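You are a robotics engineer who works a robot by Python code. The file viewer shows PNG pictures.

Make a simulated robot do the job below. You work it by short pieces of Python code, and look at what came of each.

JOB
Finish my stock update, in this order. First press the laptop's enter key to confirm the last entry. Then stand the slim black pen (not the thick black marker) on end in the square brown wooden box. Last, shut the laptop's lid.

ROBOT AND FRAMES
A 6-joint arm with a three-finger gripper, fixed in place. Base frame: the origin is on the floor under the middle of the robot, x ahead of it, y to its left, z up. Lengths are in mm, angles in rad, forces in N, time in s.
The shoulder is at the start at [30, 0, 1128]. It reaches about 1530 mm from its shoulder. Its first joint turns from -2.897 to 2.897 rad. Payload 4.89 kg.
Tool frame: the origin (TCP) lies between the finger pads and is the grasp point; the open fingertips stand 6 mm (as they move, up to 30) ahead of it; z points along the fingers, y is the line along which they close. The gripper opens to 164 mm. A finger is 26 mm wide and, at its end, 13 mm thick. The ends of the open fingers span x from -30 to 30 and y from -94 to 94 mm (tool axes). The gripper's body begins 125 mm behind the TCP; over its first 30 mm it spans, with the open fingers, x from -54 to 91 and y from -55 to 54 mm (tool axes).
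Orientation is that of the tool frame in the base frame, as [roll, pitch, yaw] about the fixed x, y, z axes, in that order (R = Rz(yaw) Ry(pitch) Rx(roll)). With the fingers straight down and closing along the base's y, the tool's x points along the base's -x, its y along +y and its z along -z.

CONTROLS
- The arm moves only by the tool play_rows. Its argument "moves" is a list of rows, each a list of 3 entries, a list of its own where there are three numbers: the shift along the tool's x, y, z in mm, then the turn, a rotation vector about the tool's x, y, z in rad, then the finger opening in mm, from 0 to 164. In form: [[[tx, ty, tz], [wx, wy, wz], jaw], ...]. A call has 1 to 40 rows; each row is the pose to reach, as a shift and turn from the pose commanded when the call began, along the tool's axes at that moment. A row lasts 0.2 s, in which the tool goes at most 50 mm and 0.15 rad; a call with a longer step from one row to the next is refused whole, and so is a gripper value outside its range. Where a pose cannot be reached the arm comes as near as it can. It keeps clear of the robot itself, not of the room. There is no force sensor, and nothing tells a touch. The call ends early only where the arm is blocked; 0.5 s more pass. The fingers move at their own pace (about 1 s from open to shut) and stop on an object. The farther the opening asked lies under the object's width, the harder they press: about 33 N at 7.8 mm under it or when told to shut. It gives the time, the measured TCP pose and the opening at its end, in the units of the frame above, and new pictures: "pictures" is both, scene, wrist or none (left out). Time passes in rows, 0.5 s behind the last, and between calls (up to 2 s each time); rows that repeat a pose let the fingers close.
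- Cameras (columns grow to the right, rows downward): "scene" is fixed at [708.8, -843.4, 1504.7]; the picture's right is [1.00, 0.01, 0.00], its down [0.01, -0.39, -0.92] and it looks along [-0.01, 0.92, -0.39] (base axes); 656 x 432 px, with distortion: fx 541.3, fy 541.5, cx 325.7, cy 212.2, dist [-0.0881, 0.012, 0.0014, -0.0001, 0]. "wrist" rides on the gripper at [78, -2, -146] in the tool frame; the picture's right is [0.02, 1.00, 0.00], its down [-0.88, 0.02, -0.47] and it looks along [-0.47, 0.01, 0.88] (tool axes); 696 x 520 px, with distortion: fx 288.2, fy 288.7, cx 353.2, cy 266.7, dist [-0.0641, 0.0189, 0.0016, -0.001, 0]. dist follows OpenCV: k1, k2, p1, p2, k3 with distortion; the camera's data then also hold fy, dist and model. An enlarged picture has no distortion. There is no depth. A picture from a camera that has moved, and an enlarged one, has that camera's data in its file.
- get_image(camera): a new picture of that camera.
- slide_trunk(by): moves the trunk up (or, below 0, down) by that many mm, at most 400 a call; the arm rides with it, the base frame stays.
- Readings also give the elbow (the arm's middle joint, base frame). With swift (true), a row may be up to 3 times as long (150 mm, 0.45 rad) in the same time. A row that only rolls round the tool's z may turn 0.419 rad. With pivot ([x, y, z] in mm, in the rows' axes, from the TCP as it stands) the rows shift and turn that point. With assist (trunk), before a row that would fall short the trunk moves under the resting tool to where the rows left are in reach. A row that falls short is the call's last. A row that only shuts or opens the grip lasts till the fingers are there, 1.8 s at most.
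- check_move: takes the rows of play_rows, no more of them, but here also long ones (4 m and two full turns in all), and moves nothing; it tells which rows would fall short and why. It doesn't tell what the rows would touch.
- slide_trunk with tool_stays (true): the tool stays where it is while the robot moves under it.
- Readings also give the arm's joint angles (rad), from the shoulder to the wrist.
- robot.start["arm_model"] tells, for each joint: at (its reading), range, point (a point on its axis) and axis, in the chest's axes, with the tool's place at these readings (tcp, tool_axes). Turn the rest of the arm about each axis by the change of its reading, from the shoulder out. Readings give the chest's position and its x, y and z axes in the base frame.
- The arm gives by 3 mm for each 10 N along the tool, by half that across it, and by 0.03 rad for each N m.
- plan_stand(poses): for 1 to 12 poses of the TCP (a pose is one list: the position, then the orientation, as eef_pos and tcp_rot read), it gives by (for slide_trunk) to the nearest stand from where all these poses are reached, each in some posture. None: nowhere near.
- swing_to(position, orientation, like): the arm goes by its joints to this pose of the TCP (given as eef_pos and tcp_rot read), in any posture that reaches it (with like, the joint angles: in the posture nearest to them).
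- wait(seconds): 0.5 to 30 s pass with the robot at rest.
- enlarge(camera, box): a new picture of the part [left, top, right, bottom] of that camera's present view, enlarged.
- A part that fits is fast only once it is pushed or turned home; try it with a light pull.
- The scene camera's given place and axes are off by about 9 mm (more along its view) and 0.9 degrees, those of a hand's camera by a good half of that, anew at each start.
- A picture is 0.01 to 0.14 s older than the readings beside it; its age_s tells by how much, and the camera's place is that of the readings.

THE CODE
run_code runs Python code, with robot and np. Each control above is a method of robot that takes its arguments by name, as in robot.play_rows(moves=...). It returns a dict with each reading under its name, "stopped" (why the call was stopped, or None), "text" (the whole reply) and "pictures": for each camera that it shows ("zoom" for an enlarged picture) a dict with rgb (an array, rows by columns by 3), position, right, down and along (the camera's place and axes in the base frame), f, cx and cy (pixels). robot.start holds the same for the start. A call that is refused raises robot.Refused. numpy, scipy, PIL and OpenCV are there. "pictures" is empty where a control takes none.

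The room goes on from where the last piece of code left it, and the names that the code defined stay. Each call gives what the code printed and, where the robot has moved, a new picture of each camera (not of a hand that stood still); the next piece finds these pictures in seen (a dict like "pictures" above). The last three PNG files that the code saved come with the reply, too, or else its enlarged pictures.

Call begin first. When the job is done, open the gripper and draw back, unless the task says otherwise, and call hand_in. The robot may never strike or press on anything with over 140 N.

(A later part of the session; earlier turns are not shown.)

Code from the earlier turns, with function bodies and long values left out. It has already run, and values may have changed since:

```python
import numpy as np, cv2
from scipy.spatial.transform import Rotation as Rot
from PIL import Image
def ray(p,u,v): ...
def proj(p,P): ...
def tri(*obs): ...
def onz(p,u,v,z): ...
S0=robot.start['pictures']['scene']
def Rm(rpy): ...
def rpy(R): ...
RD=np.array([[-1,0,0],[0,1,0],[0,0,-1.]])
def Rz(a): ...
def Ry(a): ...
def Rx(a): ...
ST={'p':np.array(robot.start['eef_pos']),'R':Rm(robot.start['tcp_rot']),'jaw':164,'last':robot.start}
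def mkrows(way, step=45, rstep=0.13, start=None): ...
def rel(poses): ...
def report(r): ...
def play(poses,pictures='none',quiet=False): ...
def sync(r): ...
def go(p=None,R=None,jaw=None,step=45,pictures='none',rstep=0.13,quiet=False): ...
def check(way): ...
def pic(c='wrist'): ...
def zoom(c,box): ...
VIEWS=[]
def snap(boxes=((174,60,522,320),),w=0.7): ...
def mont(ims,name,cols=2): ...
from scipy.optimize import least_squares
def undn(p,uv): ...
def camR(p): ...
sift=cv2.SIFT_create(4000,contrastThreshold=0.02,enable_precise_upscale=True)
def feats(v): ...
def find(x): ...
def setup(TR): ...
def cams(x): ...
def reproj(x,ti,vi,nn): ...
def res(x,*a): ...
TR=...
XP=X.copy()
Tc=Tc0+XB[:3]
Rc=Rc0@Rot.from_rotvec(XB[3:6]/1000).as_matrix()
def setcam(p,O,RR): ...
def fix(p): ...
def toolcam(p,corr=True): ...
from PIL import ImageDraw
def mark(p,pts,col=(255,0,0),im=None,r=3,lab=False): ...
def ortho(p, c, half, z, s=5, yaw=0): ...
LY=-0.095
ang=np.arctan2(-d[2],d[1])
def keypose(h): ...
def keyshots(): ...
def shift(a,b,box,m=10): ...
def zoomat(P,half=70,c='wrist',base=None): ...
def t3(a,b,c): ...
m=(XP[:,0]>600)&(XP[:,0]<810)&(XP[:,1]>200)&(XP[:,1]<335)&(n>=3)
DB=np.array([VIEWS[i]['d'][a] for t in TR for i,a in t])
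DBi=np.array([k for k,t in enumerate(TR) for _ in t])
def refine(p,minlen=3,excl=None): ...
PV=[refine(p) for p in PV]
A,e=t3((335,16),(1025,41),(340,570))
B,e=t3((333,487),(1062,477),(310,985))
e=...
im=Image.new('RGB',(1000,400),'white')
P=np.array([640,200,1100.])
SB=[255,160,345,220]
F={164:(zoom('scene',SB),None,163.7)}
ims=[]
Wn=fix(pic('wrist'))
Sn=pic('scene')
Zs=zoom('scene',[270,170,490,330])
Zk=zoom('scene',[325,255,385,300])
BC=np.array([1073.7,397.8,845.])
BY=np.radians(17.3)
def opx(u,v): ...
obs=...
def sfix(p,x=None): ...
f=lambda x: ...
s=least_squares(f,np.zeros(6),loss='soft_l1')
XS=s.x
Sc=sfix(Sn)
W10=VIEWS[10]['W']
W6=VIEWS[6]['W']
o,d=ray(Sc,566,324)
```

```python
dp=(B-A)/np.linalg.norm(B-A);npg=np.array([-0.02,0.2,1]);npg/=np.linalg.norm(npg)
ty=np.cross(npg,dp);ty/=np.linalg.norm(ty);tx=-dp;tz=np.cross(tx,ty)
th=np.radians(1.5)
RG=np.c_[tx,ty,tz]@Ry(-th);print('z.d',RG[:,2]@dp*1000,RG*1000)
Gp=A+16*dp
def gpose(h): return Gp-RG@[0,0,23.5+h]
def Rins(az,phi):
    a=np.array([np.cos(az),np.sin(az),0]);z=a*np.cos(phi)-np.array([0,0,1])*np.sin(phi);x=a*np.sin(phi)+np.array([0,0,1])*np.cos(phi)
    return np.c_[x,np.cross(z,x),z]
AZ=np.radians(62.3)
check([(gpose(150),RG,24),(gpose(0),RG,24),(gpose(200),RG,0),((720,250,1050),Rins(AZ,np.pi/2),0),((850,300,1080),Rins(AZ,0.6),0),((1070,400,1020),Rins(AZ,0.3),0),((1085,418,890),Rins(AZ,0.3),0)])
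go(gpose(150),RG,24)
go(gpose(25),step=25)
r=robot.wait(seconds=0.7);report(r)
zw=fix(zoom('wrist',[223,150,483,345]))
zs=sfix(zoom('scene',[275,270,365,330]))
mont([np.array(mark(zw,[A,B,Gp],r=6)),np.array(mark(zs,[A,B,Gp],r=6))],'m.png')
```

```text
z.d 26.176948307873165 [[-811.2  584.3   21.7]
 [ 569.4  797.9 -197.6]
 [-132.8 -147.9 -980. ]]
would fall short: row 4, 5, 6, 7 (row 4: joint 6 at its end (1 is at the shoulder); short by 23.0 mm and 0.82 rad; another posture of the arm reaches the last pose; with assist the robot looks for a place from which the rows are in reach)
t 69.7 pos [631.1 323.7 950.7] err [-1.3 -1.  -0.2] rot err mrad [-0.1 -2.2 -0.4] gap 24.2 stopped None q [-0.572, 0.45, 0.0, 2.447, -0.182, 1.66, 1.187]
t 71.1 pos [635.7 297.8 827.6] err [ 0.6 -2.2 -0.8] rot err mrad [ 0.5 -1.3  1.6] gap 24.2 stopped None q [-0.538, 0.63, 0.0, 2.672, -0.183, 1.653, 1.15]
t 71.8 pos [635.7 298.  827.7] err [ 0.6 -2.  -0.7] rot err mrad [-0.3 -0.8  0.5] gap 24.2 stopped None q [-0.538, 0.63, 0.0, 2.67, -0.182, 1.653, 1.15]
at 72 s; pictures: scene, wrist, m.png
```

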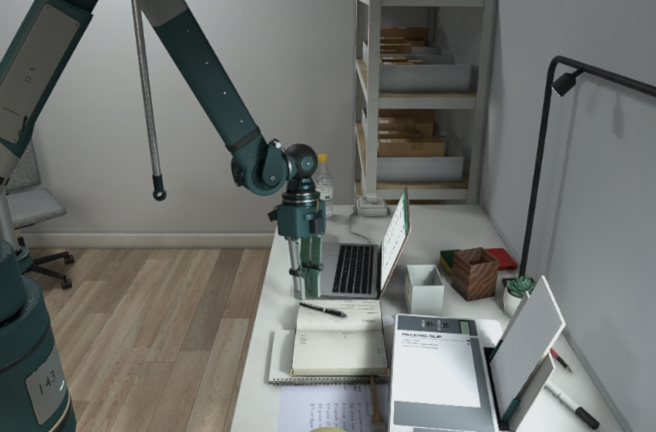

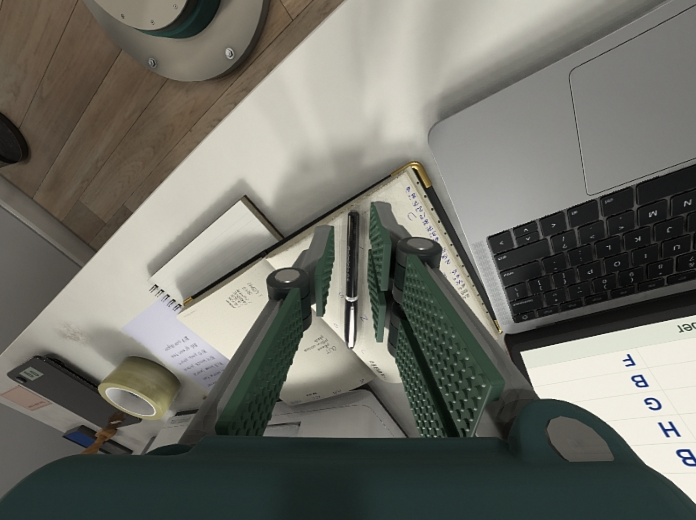

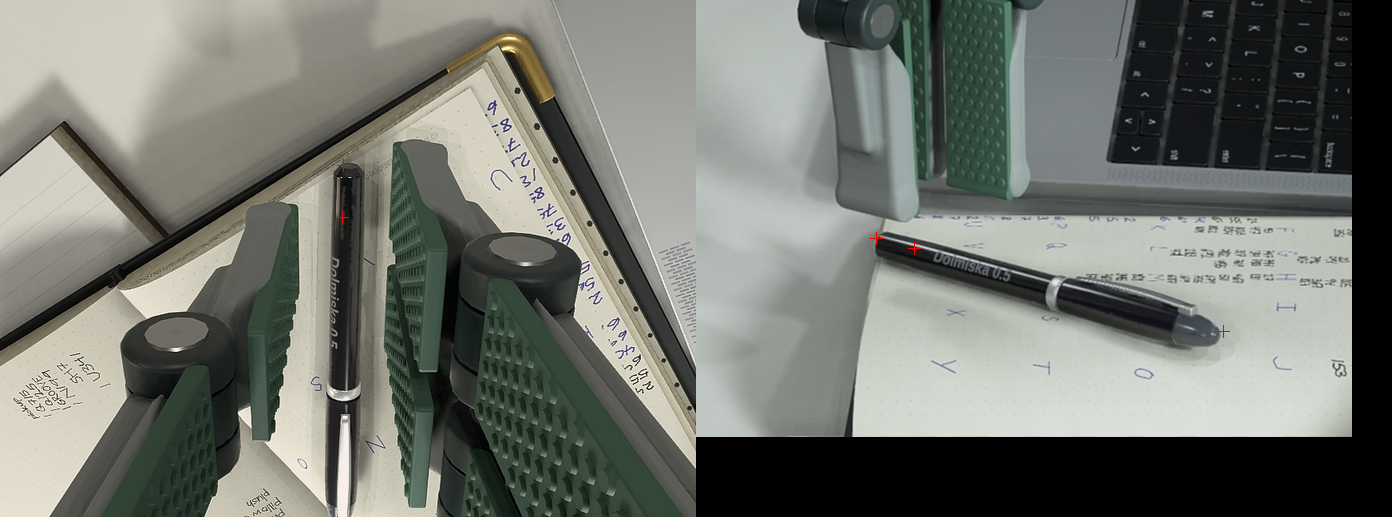

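```python
check([(gpose(0),RG,24),(gpose(200),RG,0),((720,250,1050),Rins(AZ,np.pi/2),0),((850,300,1080),Rins(AZ,0.6),0),((1070,400,1020),Rins(AZ,0.3),0),((1085,418,890),Rins(AZ,0.3),0)])
tc=toolcam(zw)
for uv in [(349,163),(347,260),(344,391)]:
    print(uv,onz(tc,*uv,48.5))
print(proj(tc,[(13,-12.1,29.5),(30,12.1,29.5),(-13,-12.1,29.5)]))
zr=refine(zw);Rt=camR(zr)@Rc.T;pt=zr['position']-Rt@Tc;print(pt,pt-ST['p'],Rt.T@(A-pt),Rt.T@(B-pt))
```

```text
every row is in reach
(349, 163) [17.8  1.  48.5]
(347, 260) [-12.3   1.   48.5]
(344, 391) [-59.8   0.9  48.5]
[[299.1 201.2]
 [394.  138.9]
 [300.1 289.6]]
refine 15 [-0.6 -0.7 -1.  -0.6  0.  -1.2] med 0.74
[635.7 299.  828.1] [ 0.5 -1.  -0.3] [16.9  0.5 47.6] [-121.7    0.6   51.1]
at 72 s; pictures: scene, wrist
```

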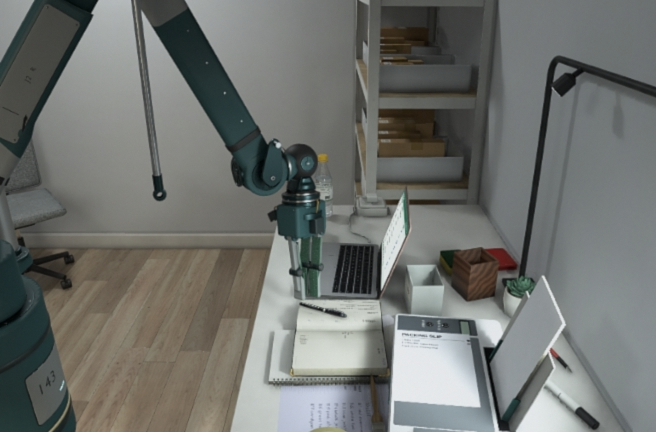

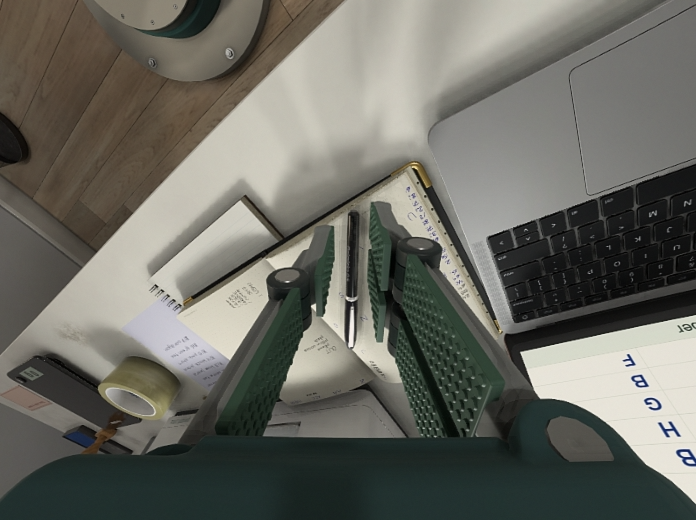

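```python
Gp=A+16*dp+RG@[0,0.8,0]
go(gpose(6),step=8)
go(gpose(0.3),step=2)
r=robot.wait(seconds=0.5);report(r)
zw=fix(zoom('wrist',[253,170,453,320]))
zs=sfix(zoom('scene',[275,270,365,330]))
zr=refine(fix(zoom('wrist',[223,150,583,420])));Rt=camR(zr)@Rc.T;pt=zr['position']-Rt@Tc;print(pt,pt-ST['p'],Rt.T@(A-pt),Rt.T@(B-pt))
mont([np.array(mark(zw,[A,B,Gp],r=6)),np.array(mark(zs,[A,B,Gp],r=6))],'m.png')
```

```text
t 72.7 pos [637.  295.8 808.7] err [ 1.  -1.1 -1. ] rot err mrad [-0.3 -0.8  0.5] gap 24.2 stopped None q [-0.534, 0.663, 0.0, 2.704, -0.183, 1.653, 1.147]
t 73.6 pos [637.  294.8 804.6] err [ 0.9 -0.9  0.5] rot err mrad [-0.3 -0.8  0.5] gap 24.2 stopped None q [-0.532, 0.67, 0.0, 2.712, -0.183, 1.653, 1.145]
t 74.1 pos [637.1 294.7 804.4] err [ 1.  -1.   0.3] rot err mrad [-0.3 -0.8  0.5] gap 24.2 stopped None q [-0.532, 0.67, 0.0, 2.712, -0.183, 1.653, 1.145]
refine 16 [-0.  -0.2  0.2 -5.  -1.9 -0.8] med 1.42
[637.4 295.2 803.6] [ 1.3 -0.5 -0.5] [17.3 -1.1 22.8] [-121.4   -1.1   26.7]
at 74 s; pictures: scene, wrist, m.png
```

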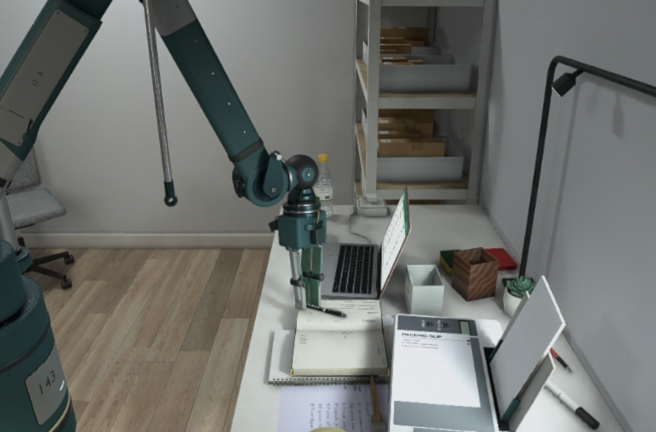

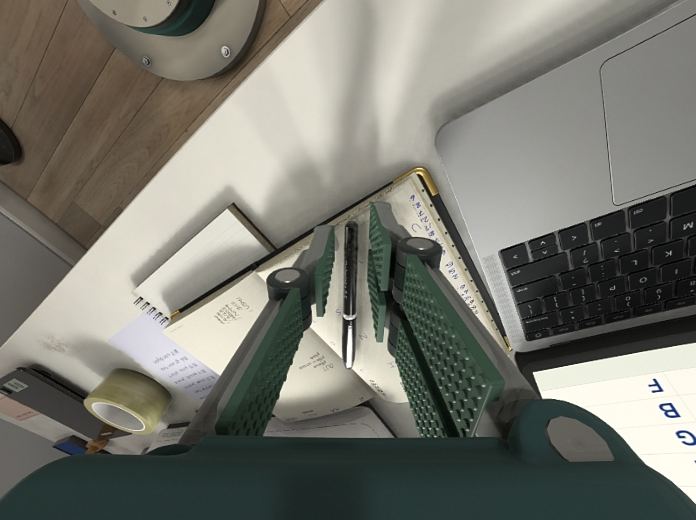

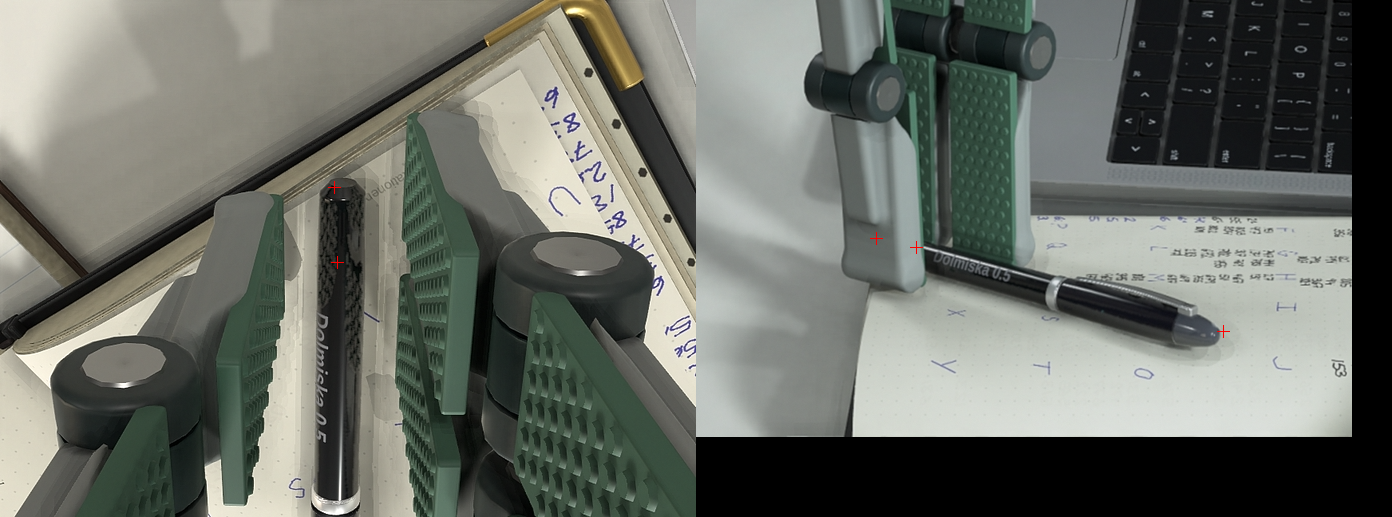

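```python
p=ST['p'];R=ST['R']
play([(p,R,j) for j in (19,15,11,7,3,3,3)])
r=robot.wait(seconds=0.5);report(r)
zs0=sfix(zoom('scene',[275,260,365,320]));zw0=zoom('wrist',[223,180,483,400])
go(gpose(25),step=6)
r=robot.wait(seconds=0.5);report(r)
zw=zoom('wrist',[223,180,483,400])
zs=sfix(zoom('scene',[275,260,365,320]))
mont([zw0['rgb'],zw['rgb'],zs0['rgb'],zs['rgb']],'m.png')
```

```text
t 76.6 pos [637.1 294.7 804.5] err [ 1.  -1.   0.4] rot err mrad [-0.3 -0.8  0.5] gap 10.7 stopped None q [-0.532, 0.67, 0.0, 2.712, -0.183, 1.653, 1.145]
t 77.1 pos [637.1 294.7 804.5] err [ 1.  -1.   0.4] rot err mrad [-0.3 -0.8  0.5] gap 10.7 stopped None q [-0.532, 0.67, 0.0, 2.712, -0.183, 1.653, 1.145]
t 78.6 pos [635.5 298.6 826.7] err [-0.1 -2.  -1.6] rot err mrad [-1.1 -0.2  4.3] gap 10.7 stopped None q [-0.539, 0.632, 0.0, 2.67, -0.182, 1.653, 1.15]
t 79.5 pos [635.4 298.5 827.1] err [-0.2 -2.1 -1.2] rot err mrad [0.8 0.9 0.5] gap 10.7 stopped None q [-0.539, 0.632, 0.0, 2.67, -0.182, 1.655, 1.152]
at 80 s; pictures: scene, wrist, m.png
```

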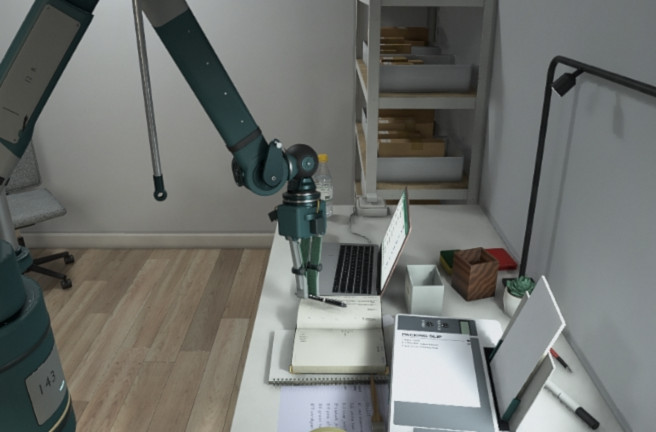

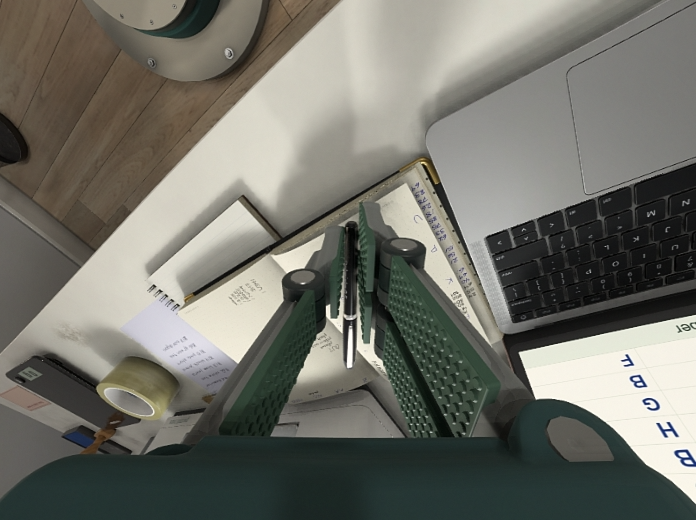

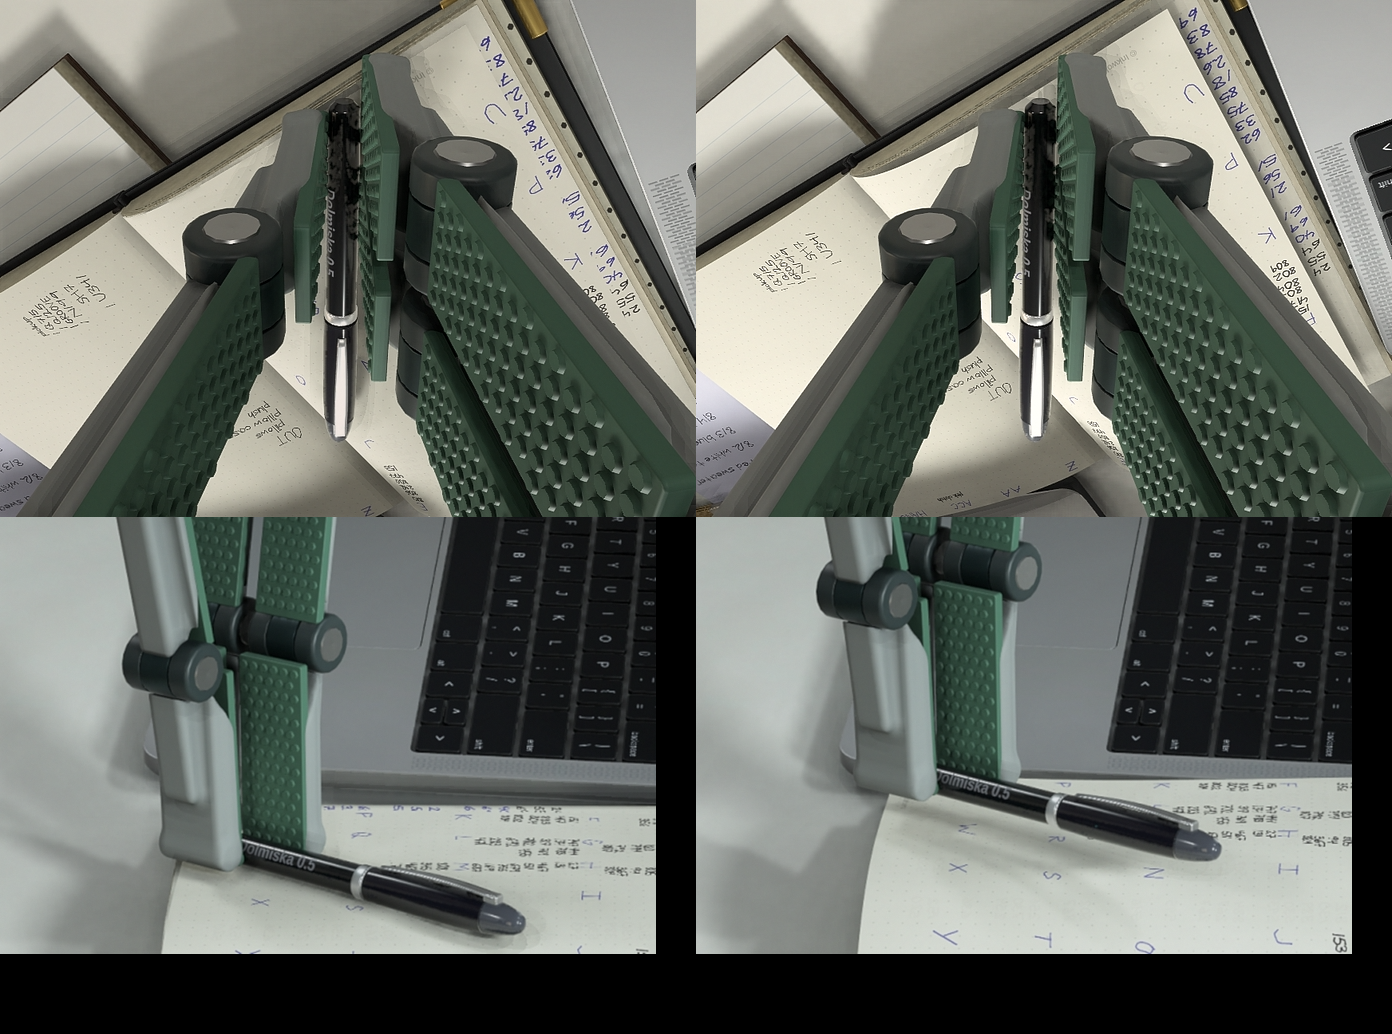

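```python
go(gpose(70),step=8)
r=robot.wait(seconds=1);report(r)
za=sfix(zoom('scene',[260,260,410,390]))
go(gpose(200),step=25)
r=robot.wait(seconds=1);report(r)
zb=sfix(zoom('scene',[260,260,410,390]))
mont([za['rgb'],zb['rgb']],'m.png')
```

```text
t 81.1 pos [635.1 308.9 873. ] err [ 0.5 -0.6  0.6] rot err mrad [0.8 0.9 0.5] gap 10.7 stopped None q [-0.55, 0.564, 0.0, 2.592, -0.182, 1.656, 1.162]
t 82.1 pos [635.  308.8 872.9] err [ 0.4 -0.7  0.5] rot err mrad [0.8 0.9 0.5] gap 10.7 stopped None q [-0.55, 0.564, 0.0, 2.592, -0.182, 1.656, 1.162]
t 83.8 pos [ 633.5  333.4 1000.6] err [ 1.7 -1.8  0.8] rot err mrad [0.8 0.9 0.5] gap 10.7 stopped None q [-0.581, 0.389, 0.0, 2.353, -0.178, 1.662, 1.194]
t 84.8 pos [ 633.6  333.3 1000.5] err [ 1.8 -1.9  0.7] rot err mrad [0.8 0.9 0.5] gap 10.7 stopped None q [-0.581, 0.389, 0.0, 2.353, -0.178, 1.662, 1.194]
at 85 s; pictures: scene, wrist, m.png
```

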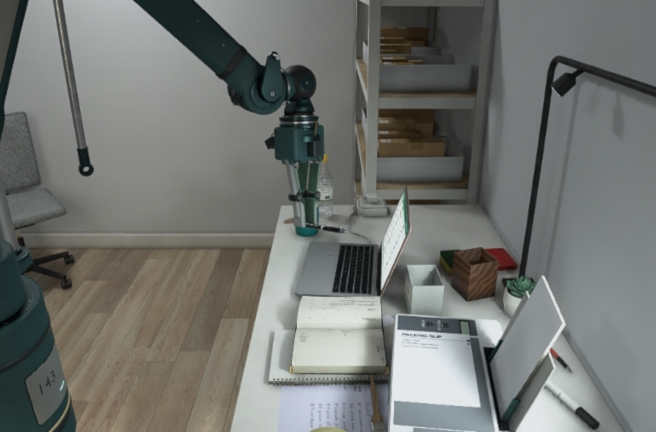

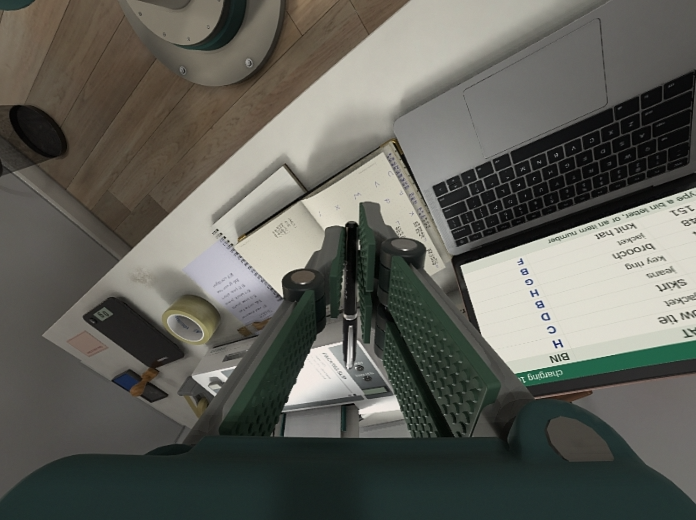

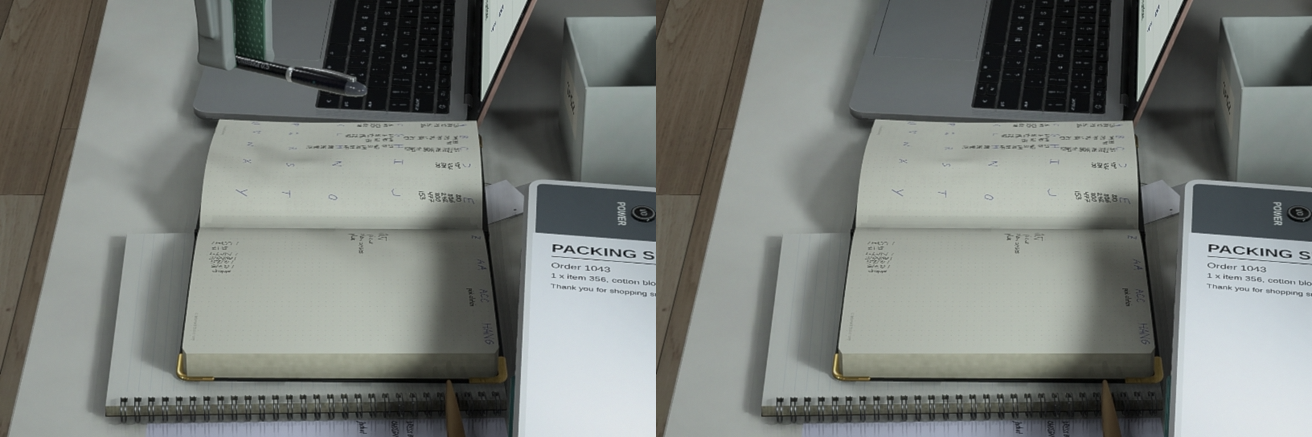

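```python
PHI=np.radians(16.5)
RI=Rins(AZ,PHI);av=np.array([np.cos(AZ),np.sin(AZ),0])
Bt=np.array([-121.4,0,26.5]);At=np.array([17.5,0,22.8])
def ipose(s,zb,R=None): 
    R=RI if R is None else R
    return np.array([BC[0],BC[1],zb])+av*s-R@Bt
print(ipose(0,900),ipose(19,761))
go((720,230,1060),Rins(AZ,np.pi/2),step=30,rstep=0.1)
go((860,360,1160),RI,step=30,rstep=0.09)
go(ipose(0,960),step=30)
go(ipose(5,875),step=20)
r=robot.wait(seconds=0.7);report(r)
def boxpts(z): return [np.array([BC[0],BC[1],z])+Rz(BY)@[a,b,0] for a,b in ((38,38),(38,-38),(-38,-38),(-38,38))]
zw=fix(zoom('wrist',[223,200,483,437]));zs=sfix(zoom('scene',[400,160,580,310]))
pp=[ST['p']+ST['R']@Bt,ST['p']+ST['R']@At]
mont([np.array(mark(zw,boxpts(845)+boxpts(755)+pp,r=6)),np.array(mark(zs,boxpts(845)+pp,r=6))],'m.png')
```

```text
[1077.9  405.8 1023.9] [1086.7  422.7  884.9]
t 88.1 pos [ 718.8  229.1 1059. ] err [-1.2 -0.9 -1. ] rot err mrad [ 4.6 -4.2 -2.3] gap 10.7 stopped None q [-0.318, 0.328, 0.0, 2.224, 0.002, 1.566, 2.374]
t 91.6 pos [ 859.3  358.9 1158.3] err [-0.7 -1.1 -1.7] rot err mrad [-0.6  0.5 -3.8] gap 10.7 stopped None q [-0.152, 0.443, 0.0, 2.447, 1.215, 0.96, 1.78]
t 93.6 pos [1079.   403.5 1082. ] err [ 1.1 -2.3 -1.9] rot err mrad [-0.2 -0.7  3.2] gap 10.7 stopped None q [-0.164, 0.806, 0.0, 2.316, 1.216, 0.956, 1.78]
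t 95.0 pos [1080.2  408.9  997.3] err [-0.  -1.4 -1.6] rot err mrad [-0.2 -0.7  3.2] gap 10.7 stopped None q [-0.169, 0.911, 0.0, 2.416, 1.215, 0.951, 1.784]
t 95.7 pos [1080.2  408.9  997.5] err [-0.  -1.4 -1.4] rot err mrad [-2.2 -0.3  1.3] gap 10.7 stopped None q [-0.169, 0.909, 0.0, 2.416, 1.211, 0.951, 1.784]
at 96 s; pictures: scene, wrist, m.png
```

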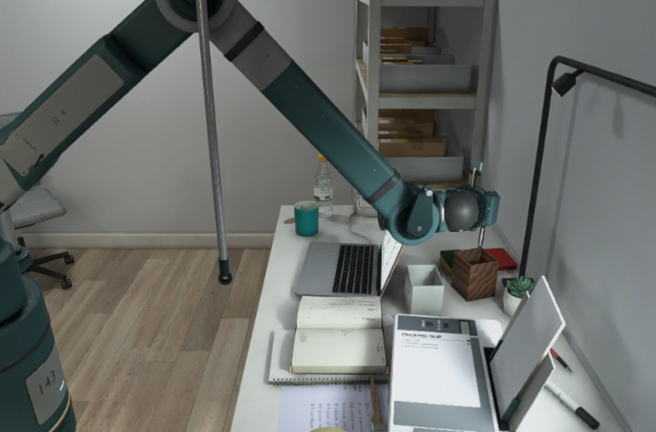

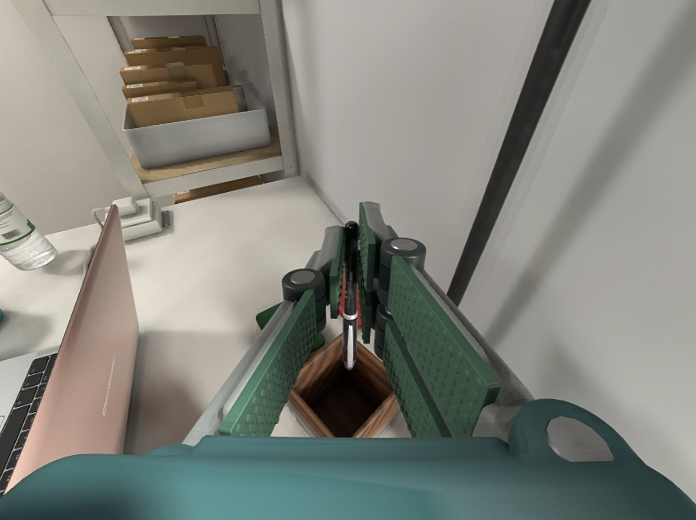

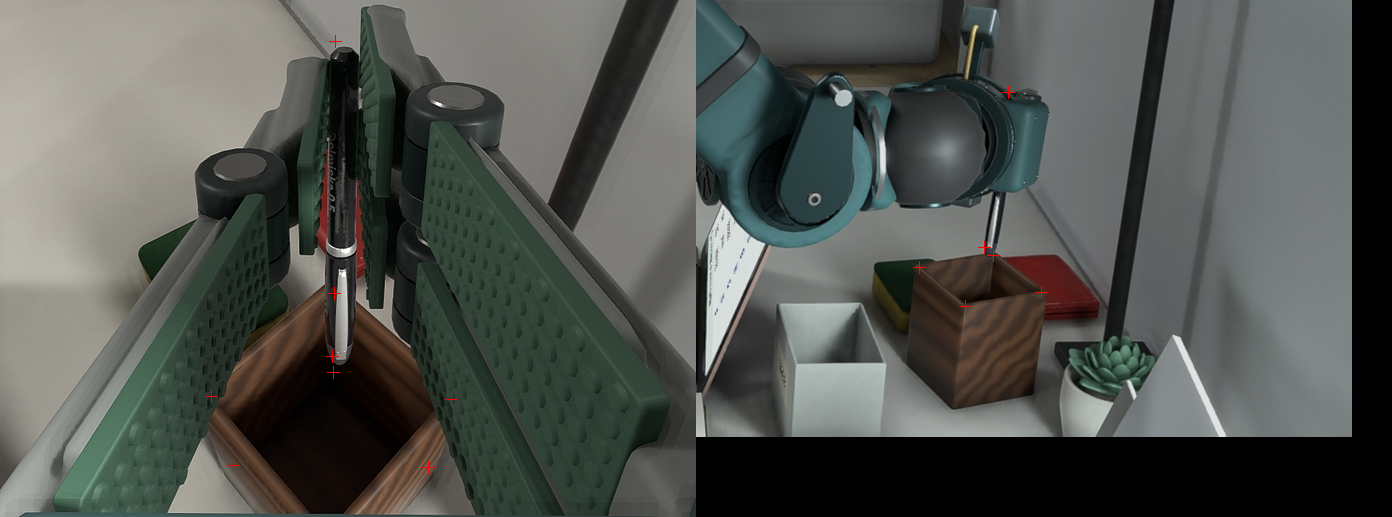

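```python
print(ST['last']['elbow']);o,d=ray(sfix(pic('scene')),225,284)
for y in (0,75,150): print('rod',o+d*(y-o[1])/d[1])
zA=fix(zoom('wrist',[280,320,420,437]))
off=RI@[0,-1.0,0]
go(ipose(10,830)+off,step=12)
go(ipose(14,795)+off,step=8)
r=robot.wait(seconds=0.7);report(r)
zw=fix(zoom('wrist',[253,240,453,437]));zs=sfix(pic('scene'))
def gam(p,g=0.5):
    q=dict(p);q['rgb']=(255*(p['rgb']/255.)**g).astype(np.uint8);return q
mont([np.array(mark(gam(z),boxpts(845)+boxpts(755),r=6)) for z in (zA,zw)],'m.png')
```

```text
[488.4, 77.9, 1489.3]
rod [ 511.3    0.  1012.7]
rod [495.   75.  968.1]
rod [478.7 150.  923.5]
t 96.9 pos [1081.3  413.7  954. ] err [-0.4 -1.4  0.1] rot err mrad [-2.   0.2  3.2] gap 10.7 stopped None q [-0.173, 0.969, 0.0, 2.459, 1.211, 0.946, 1.785]
t 98.3 pos [1082.9  417.8  918.8] err [-0.6 -0.9 -0.1] rot err mrad [-0.4 -1.2  1.3] gap 10.7 stopped None q [-0.178, 1.019, 0.0, 2.492, 1.211, 0.942, 1.787]
t 99.0 pos [1083.   417.6  918.9] err [-0.5 -1.1 -0. ] rot err mrad [-2.2 -0.3  1.3] gap 10.7 stopped None q [-0.178, 1.019, 0.0, 2.491, 1.21, 0.942, 1.787]
at 99 s; pictures: scene, wrist, m.png
```

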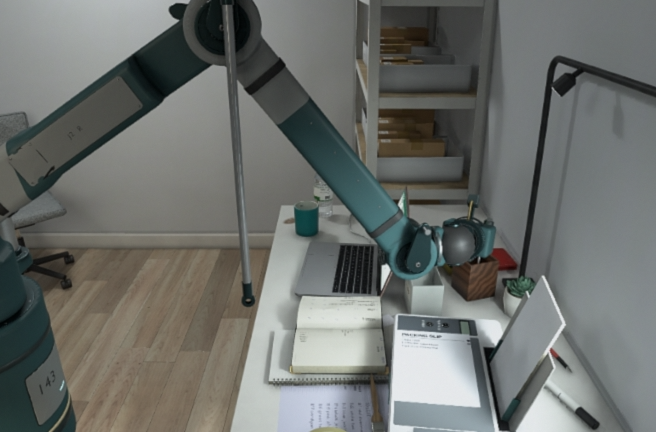

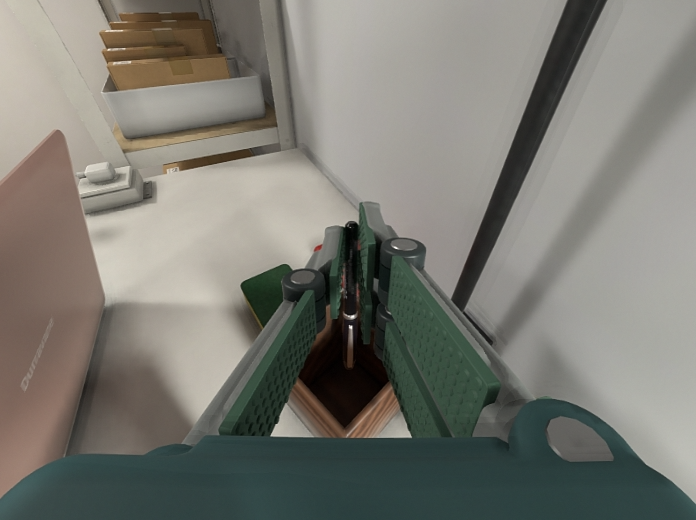

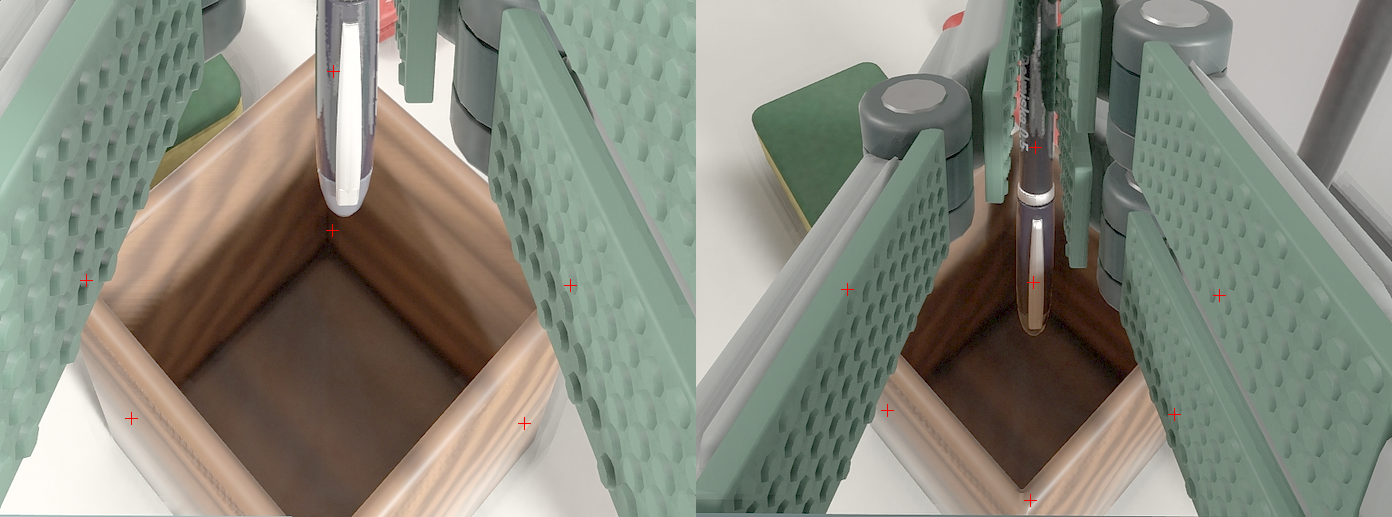

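```python
go(ipose(16.5,770)+off,step=6)
go(ipose(17.5,760.5)+off,step=2.5)
r=robot.wait(seconds=0.7);report(r)
zw=fix(zoom('wrist',[253,240,453,437]));zs=sfix(zoom('scene',[420,220,540,320]))
mont([np.array(mark(gam(zw),boxpts(845)+boxpts(755),r=6)),zs['rgb']],'m.png')
```

```text
t 100.4 pos [1085.1  419.   892.5] err [ 0.4 -1.9 -1.4] rot err mrad [-0.2 -0.7  3.2] gap 10.7 stopped None q [-0.18, 1.056, 0.0, 2.512, 1.211, 0.941, 1.787]
t 101.4 pos [1086.1  417.7  890.4] err [ 0.9 -4.1  6. ] rot err mrad [  8.6 -14.5   1.3] gap 10.7 stopped None q [-0.178, 1.066, 0.0, 2.52, 1.227, 0.935, 1.772]
t 102.1 pos [1085.9  417.6  890.3] err [ 0.7 -4.2  5.9] rot err mrad [  8.3 -14.9  -0.6] gap 10.7 stopped None q [-0.178, 1.066, 0.0, 2.52, 1.227, 0.935, 1.772]
at 102 s; pictures: scene, wrist, m.png
```

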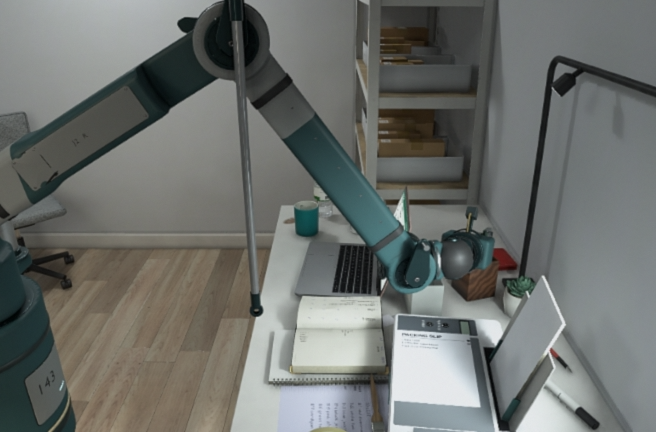

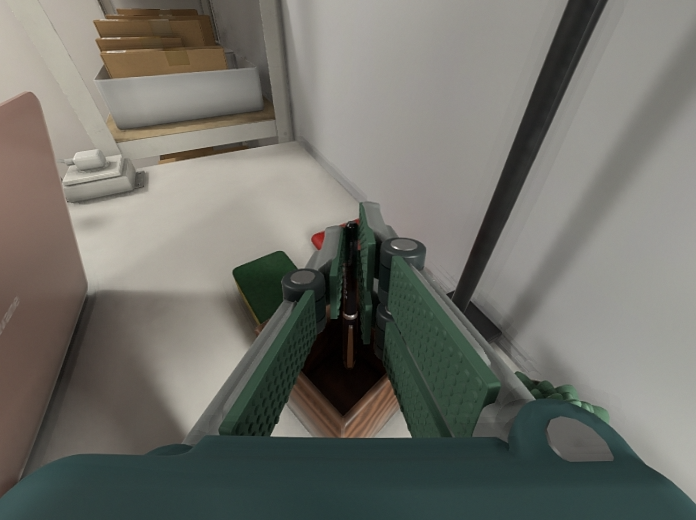

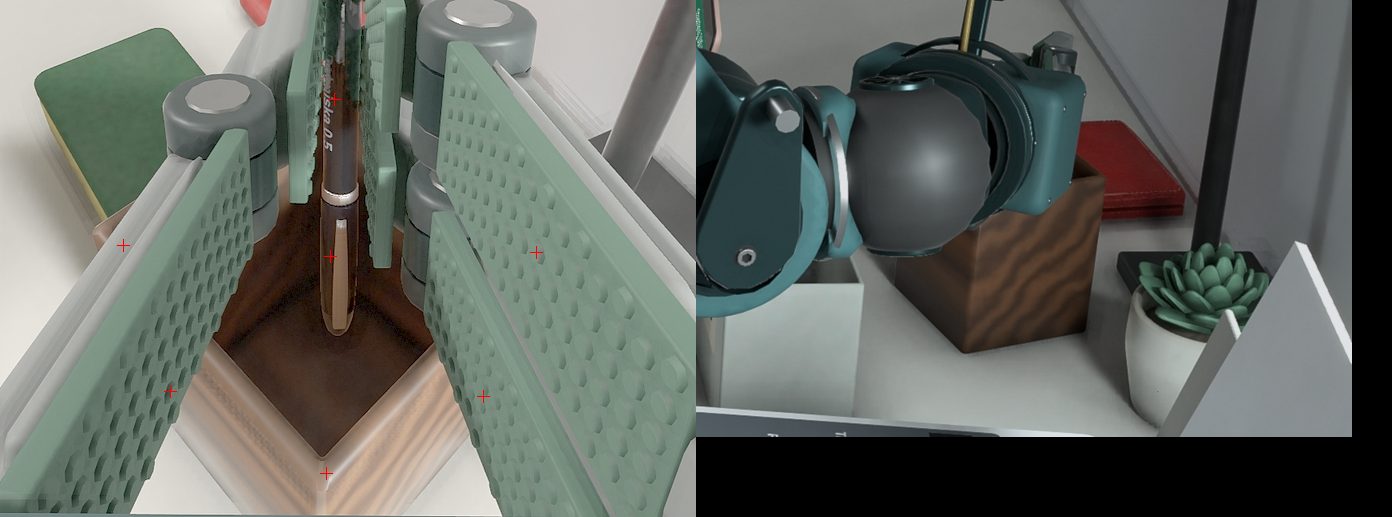

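```python
zs_c=zs;zw_c=zw
go(ipose(17,769)+off,step=4)
r=robot.wait(seconds=0.7);report(r)
zw=fix(zoom('wrist',[253,240,453,437]));zs=sfix(zoom('scene',[420,220,540,320]))
print('box shift',shift(zs_c['rgb'],zs['rgb'],(250,290,395,360)))
print('box vs start',shift(S0['rgb'],pic('scene')['rgb'],(462,283,499,303),5))
print('tags vs start',shift(S0['rgb'],pic('scene')['rgb'],(428,292,447,312),5))
z2=fix(zoom('wrist',[290,290,410,400]))
mont([np.array(mark(gam(zw),boxpts(845)+boxpts(755),r=6)),gam(z2,0.4)['rgb']],'m.png')
```

```text
t 103.0 pos [1085.3  421.3  892.9] err [ 0.4 -0.  -0. ] rot err mrad [-3.7  1.1  2.2] gap 10.7 stopped None q [-0.18, 1.056, 0.0, 2.512, 1.208, 0.941, 1.791]
t 103.7 pos [1085.3  421.2  892.9] err [ 0.4 -0.1 -0. ] rot err mrad [-1.3 -0.8  2.3] gap 10.7 stopped None q [-0.18, 1.056, 0.0, 2.513, 1.21, 0.939, 1.789]
box shift [-0.1 -0.  10. ]
box vs start [-0.   0.1  9.9]
tags vs start [ 0.1 -0.5 10. ]
at 104 s; pictures: scene, wrist, m.png
```

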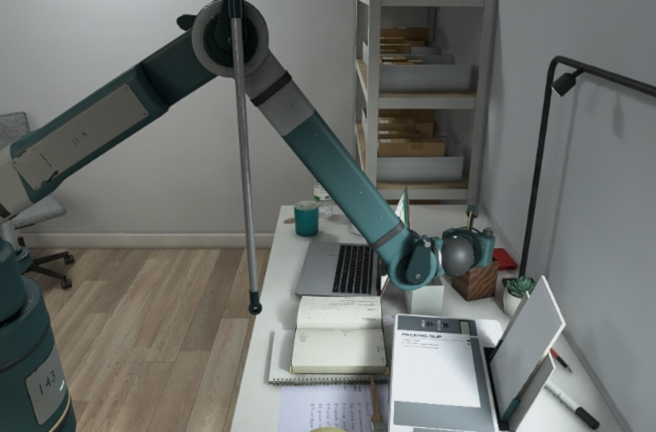

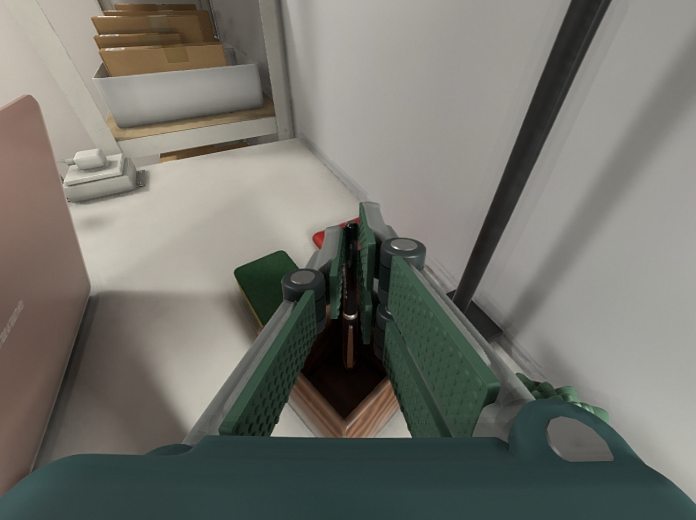

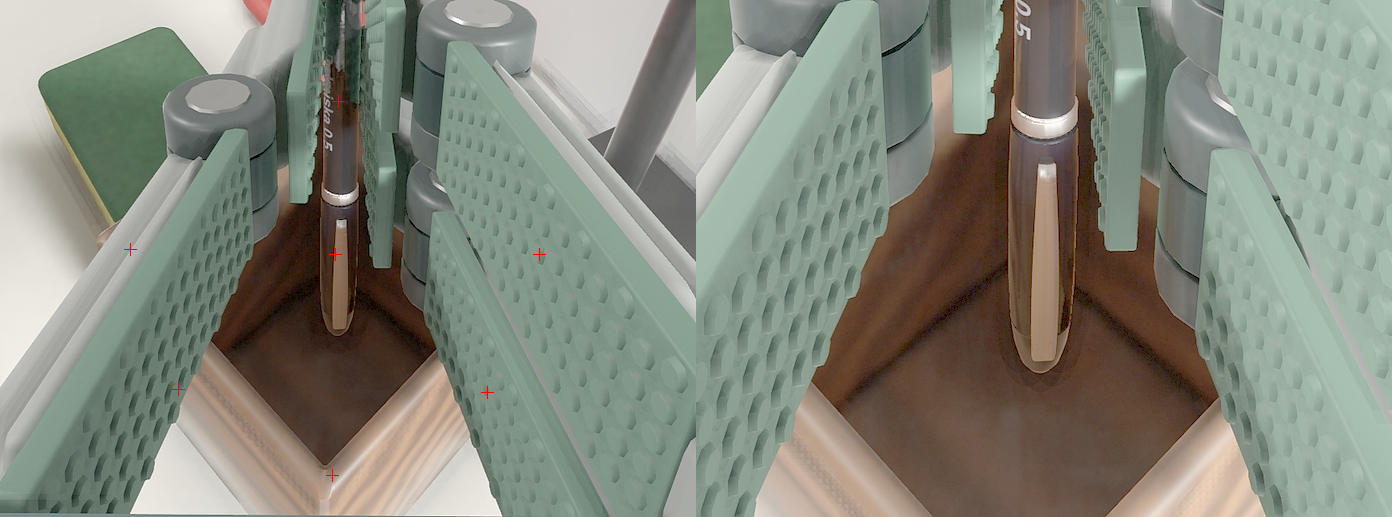

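```python
Z8=VIEWS[8]['Z']
P8=lambda u,v:(Z8,*proj(Z8,opx(u,v))[0])
print('near inner rim corner',tri(P8(417,291),(zw,328,468)))
print('left inner rim corner',tri(P8(131,381),(zA,104,302)))
print('far floor corner',tri(P8(112,228),(zA,330,247)))
print('table at box',tri(P8(424,393),(sfix(Zs),565,358)))
print('pen tip',ST['p']+ST['R']@Bt,'finger corner',ST['p']+ST['R']@[-30,12,28])
```

```text
near inner rim corner (array([1048. ,  350.8,  849.3]), [0.1, 0.1])
left inner rim corner (array([1029.2,  424.3,  828.9]), [1.1, 1.1])
far floor corner (array([1098. ,  446.3,  741.7]), [0.4, 0.4])
table at box (array([1045.6,  345.8,  744.3]), [1.5, 1.5])
pen tip [1080.7  413.3  769. ] finger corner [1104.1  432.   856.2]
at 104 s; pictures: none, as the robot has not moved
```

```python
print('floor corner',tri((zA,330,247),(z2,331.5,242)))
for zr_ in (849,852):
    cs=[onz(*P8(u,v),zr_) for u,v in [(38,97),(327,0),(417,291),(131,381)]];print(zr_,np.array(cs),np.mean(cs,0))
    for p_,uv in ((zA,(330,247)),(z2,(331.5,242))):
        o,d=ray(p_,*uv);t=((cs[0]-o)@av)/(d@av);print('  floor',o+t*d)
print('tip',onz(toolcam(z2),343,373,26.5))
Image.fromarray(gam(Z8,0.5)['rgb'][130:400,0:300]).resize((900,810),Image.BICUBIC).save('m.png')
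```

```text
floor corner (array([1093.3,  437.9,  764. ]), [0.7, 0.7])
849 [[1096.1  444.6  849. ]
 [1120.1  373.1  849. ]
 [1048.2  350.8  849. ]
 [1025.9  421.6  849. ]] [1072.6  397.5  849. ]
  floor [1097.1  444.   748. ]
  floor [1095.9  444.7  751.9]
852 [[1094.9  443.9  852. ]
 [1118.7  373.   852. ]
 [1047.3  350.9  852. ]
 [1025.3  421.   852. ]] [1071.6  397.2  852. ]
  floor [1096.6  443.   750.7]
  floor [1095.4  443.6  753.9]
tip [-123.6   -0.5   26.5]
at 104 s; pictures: m.png
```

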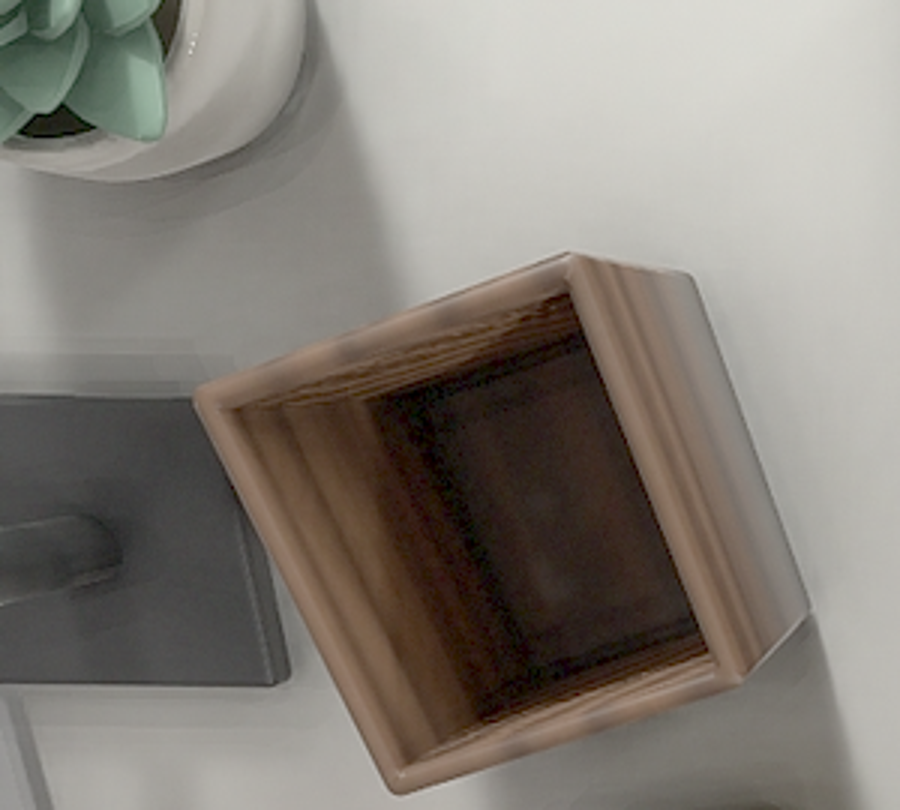

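```python
p=ST['p'];R=ST['R']
play([(p,R,j) for j in (7,10.5,14,14,14,18,22,22)])
r=robot.wait(seconds=1);report(r)
zw=fix(zoom('wrist',[253,200,453,437]))
mont([gam(zw)['rgb']],'m.png',1)
```

```text
t 106.1 pos [1085.3  421.2  893.2] err [ 0.4 -0.1  0.3] rot err mrad [-1.3 -0.8  2.3] gap 22.0 stopped None q [-0.18, 1.056, 0.0, 2.512, 1.21, 0.939, 1.789]
t 107.1 pos [1085.3  421.2  893.1] err [ 0.4 -0.1  0.2] rot err mrad [-1.3 -0.8  2.3] gap 22.0 stopped None q [-0.18, 1.056, 0.0, 2.512, 1.21, 0.939, 1.789]
at 107 s; pictures: scene, wrist, m.png
```

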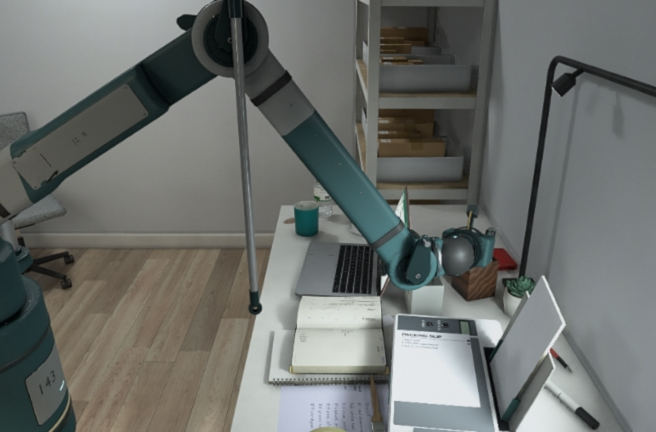

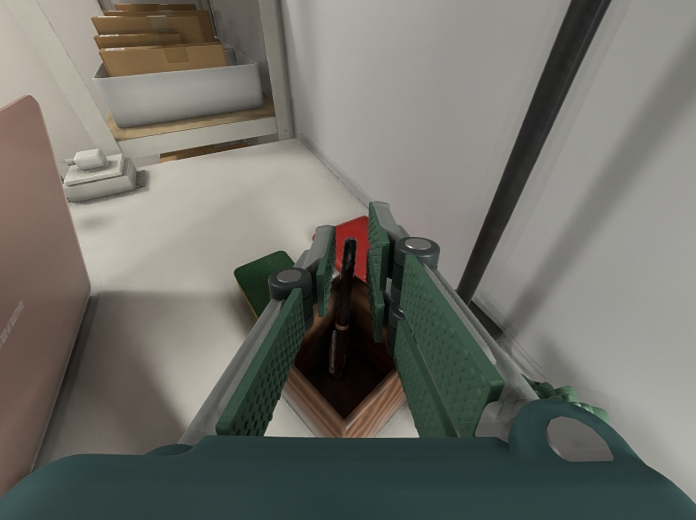

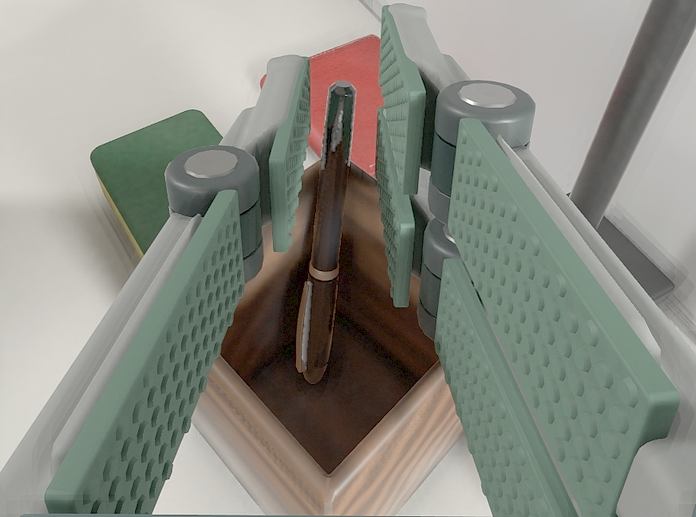

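```python
go(ST['p']+RI@[6,0,-30],step=8)
go(ST['p']+RI@[0,0,-20]+[0,0,150],step=25)
go((980,380,1130),step=35)
go((950,400,1100),Rins(AZ,np.pi/2),step=35,rstep=0.1)
go(jaw=164,quiet=True)
go((960,430,1060),Rz(np.pi/2*-1+LY)@RD)
r=robot.wait(seconds=0.7);report(r)
Wa=fix(pic('wrist'))
zp=sfix(zoom('scene',[430,215,540,310]));zl=sfix(zoom('scene',[280,175,450,310]))
mont([zp['rgb'],zl['rgb']],'m.png')
```

```text
t 108.4 pos [1074.1  395.6  906.7] err [ 1.7 -1.8 -0.5] rot err mrad [-1.3 -0.8  2.3] gap 22.0 stopped None q [-0.157, 1.021, 0.0, 2.524, 1.215, 0.962, 1.778]
t 110.2 pos [1063.6  379.1 1064.4] err [ 0.2 -1.3  1.5] rot err mrad [-7.4  2.7  0.2] gap 22.0 stopped None q [-0.14, 0.803, 0.0, 2.363, 1.213, 0.979, 1.775]
t 111.4 pos [ 981.2  378.5 1129.1] err [ 1.2 -1.5 -0.9] rot err mrad [-6.3  0.5 -4.6] gap 22.0 stopped None q [-0.154, 0.625, 0.0, 2.374, 1.211, 0.962, 1.78]
t 114.5 pos [ 949.9  398.2 1099.9] err [-0.1 -1.8 -0.1] rot err mrad [ 3.2 -4.6 -3.3] gap 22.0 stopped None q [-0.408, 0.709, 0.0, 1.909, 0.002, 1.567, 2.464]
t 116.9 pos [ 960.5  429.6 1060. ] err [ 0.5 -0.4  0. ] rot err mrad [-2.8  1.9 -2.8] gap 163.7 stopped None q [-0.431, 0.775, 0.0, 1.936, -0.002, 1.574, 2.1]
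t 117.6 pos [ 960.6  429.6 1060.1] err [ 0.6 -0.4  0.1] rot err mrad [ 0.3  2.6 -5.8] gap 163.7 stopped None q [-0.431, 0.773, 0.0, 1.936, 0.0, 1.573, 2.103]
at 118 s; pictures: scene, wrist, m.png
```

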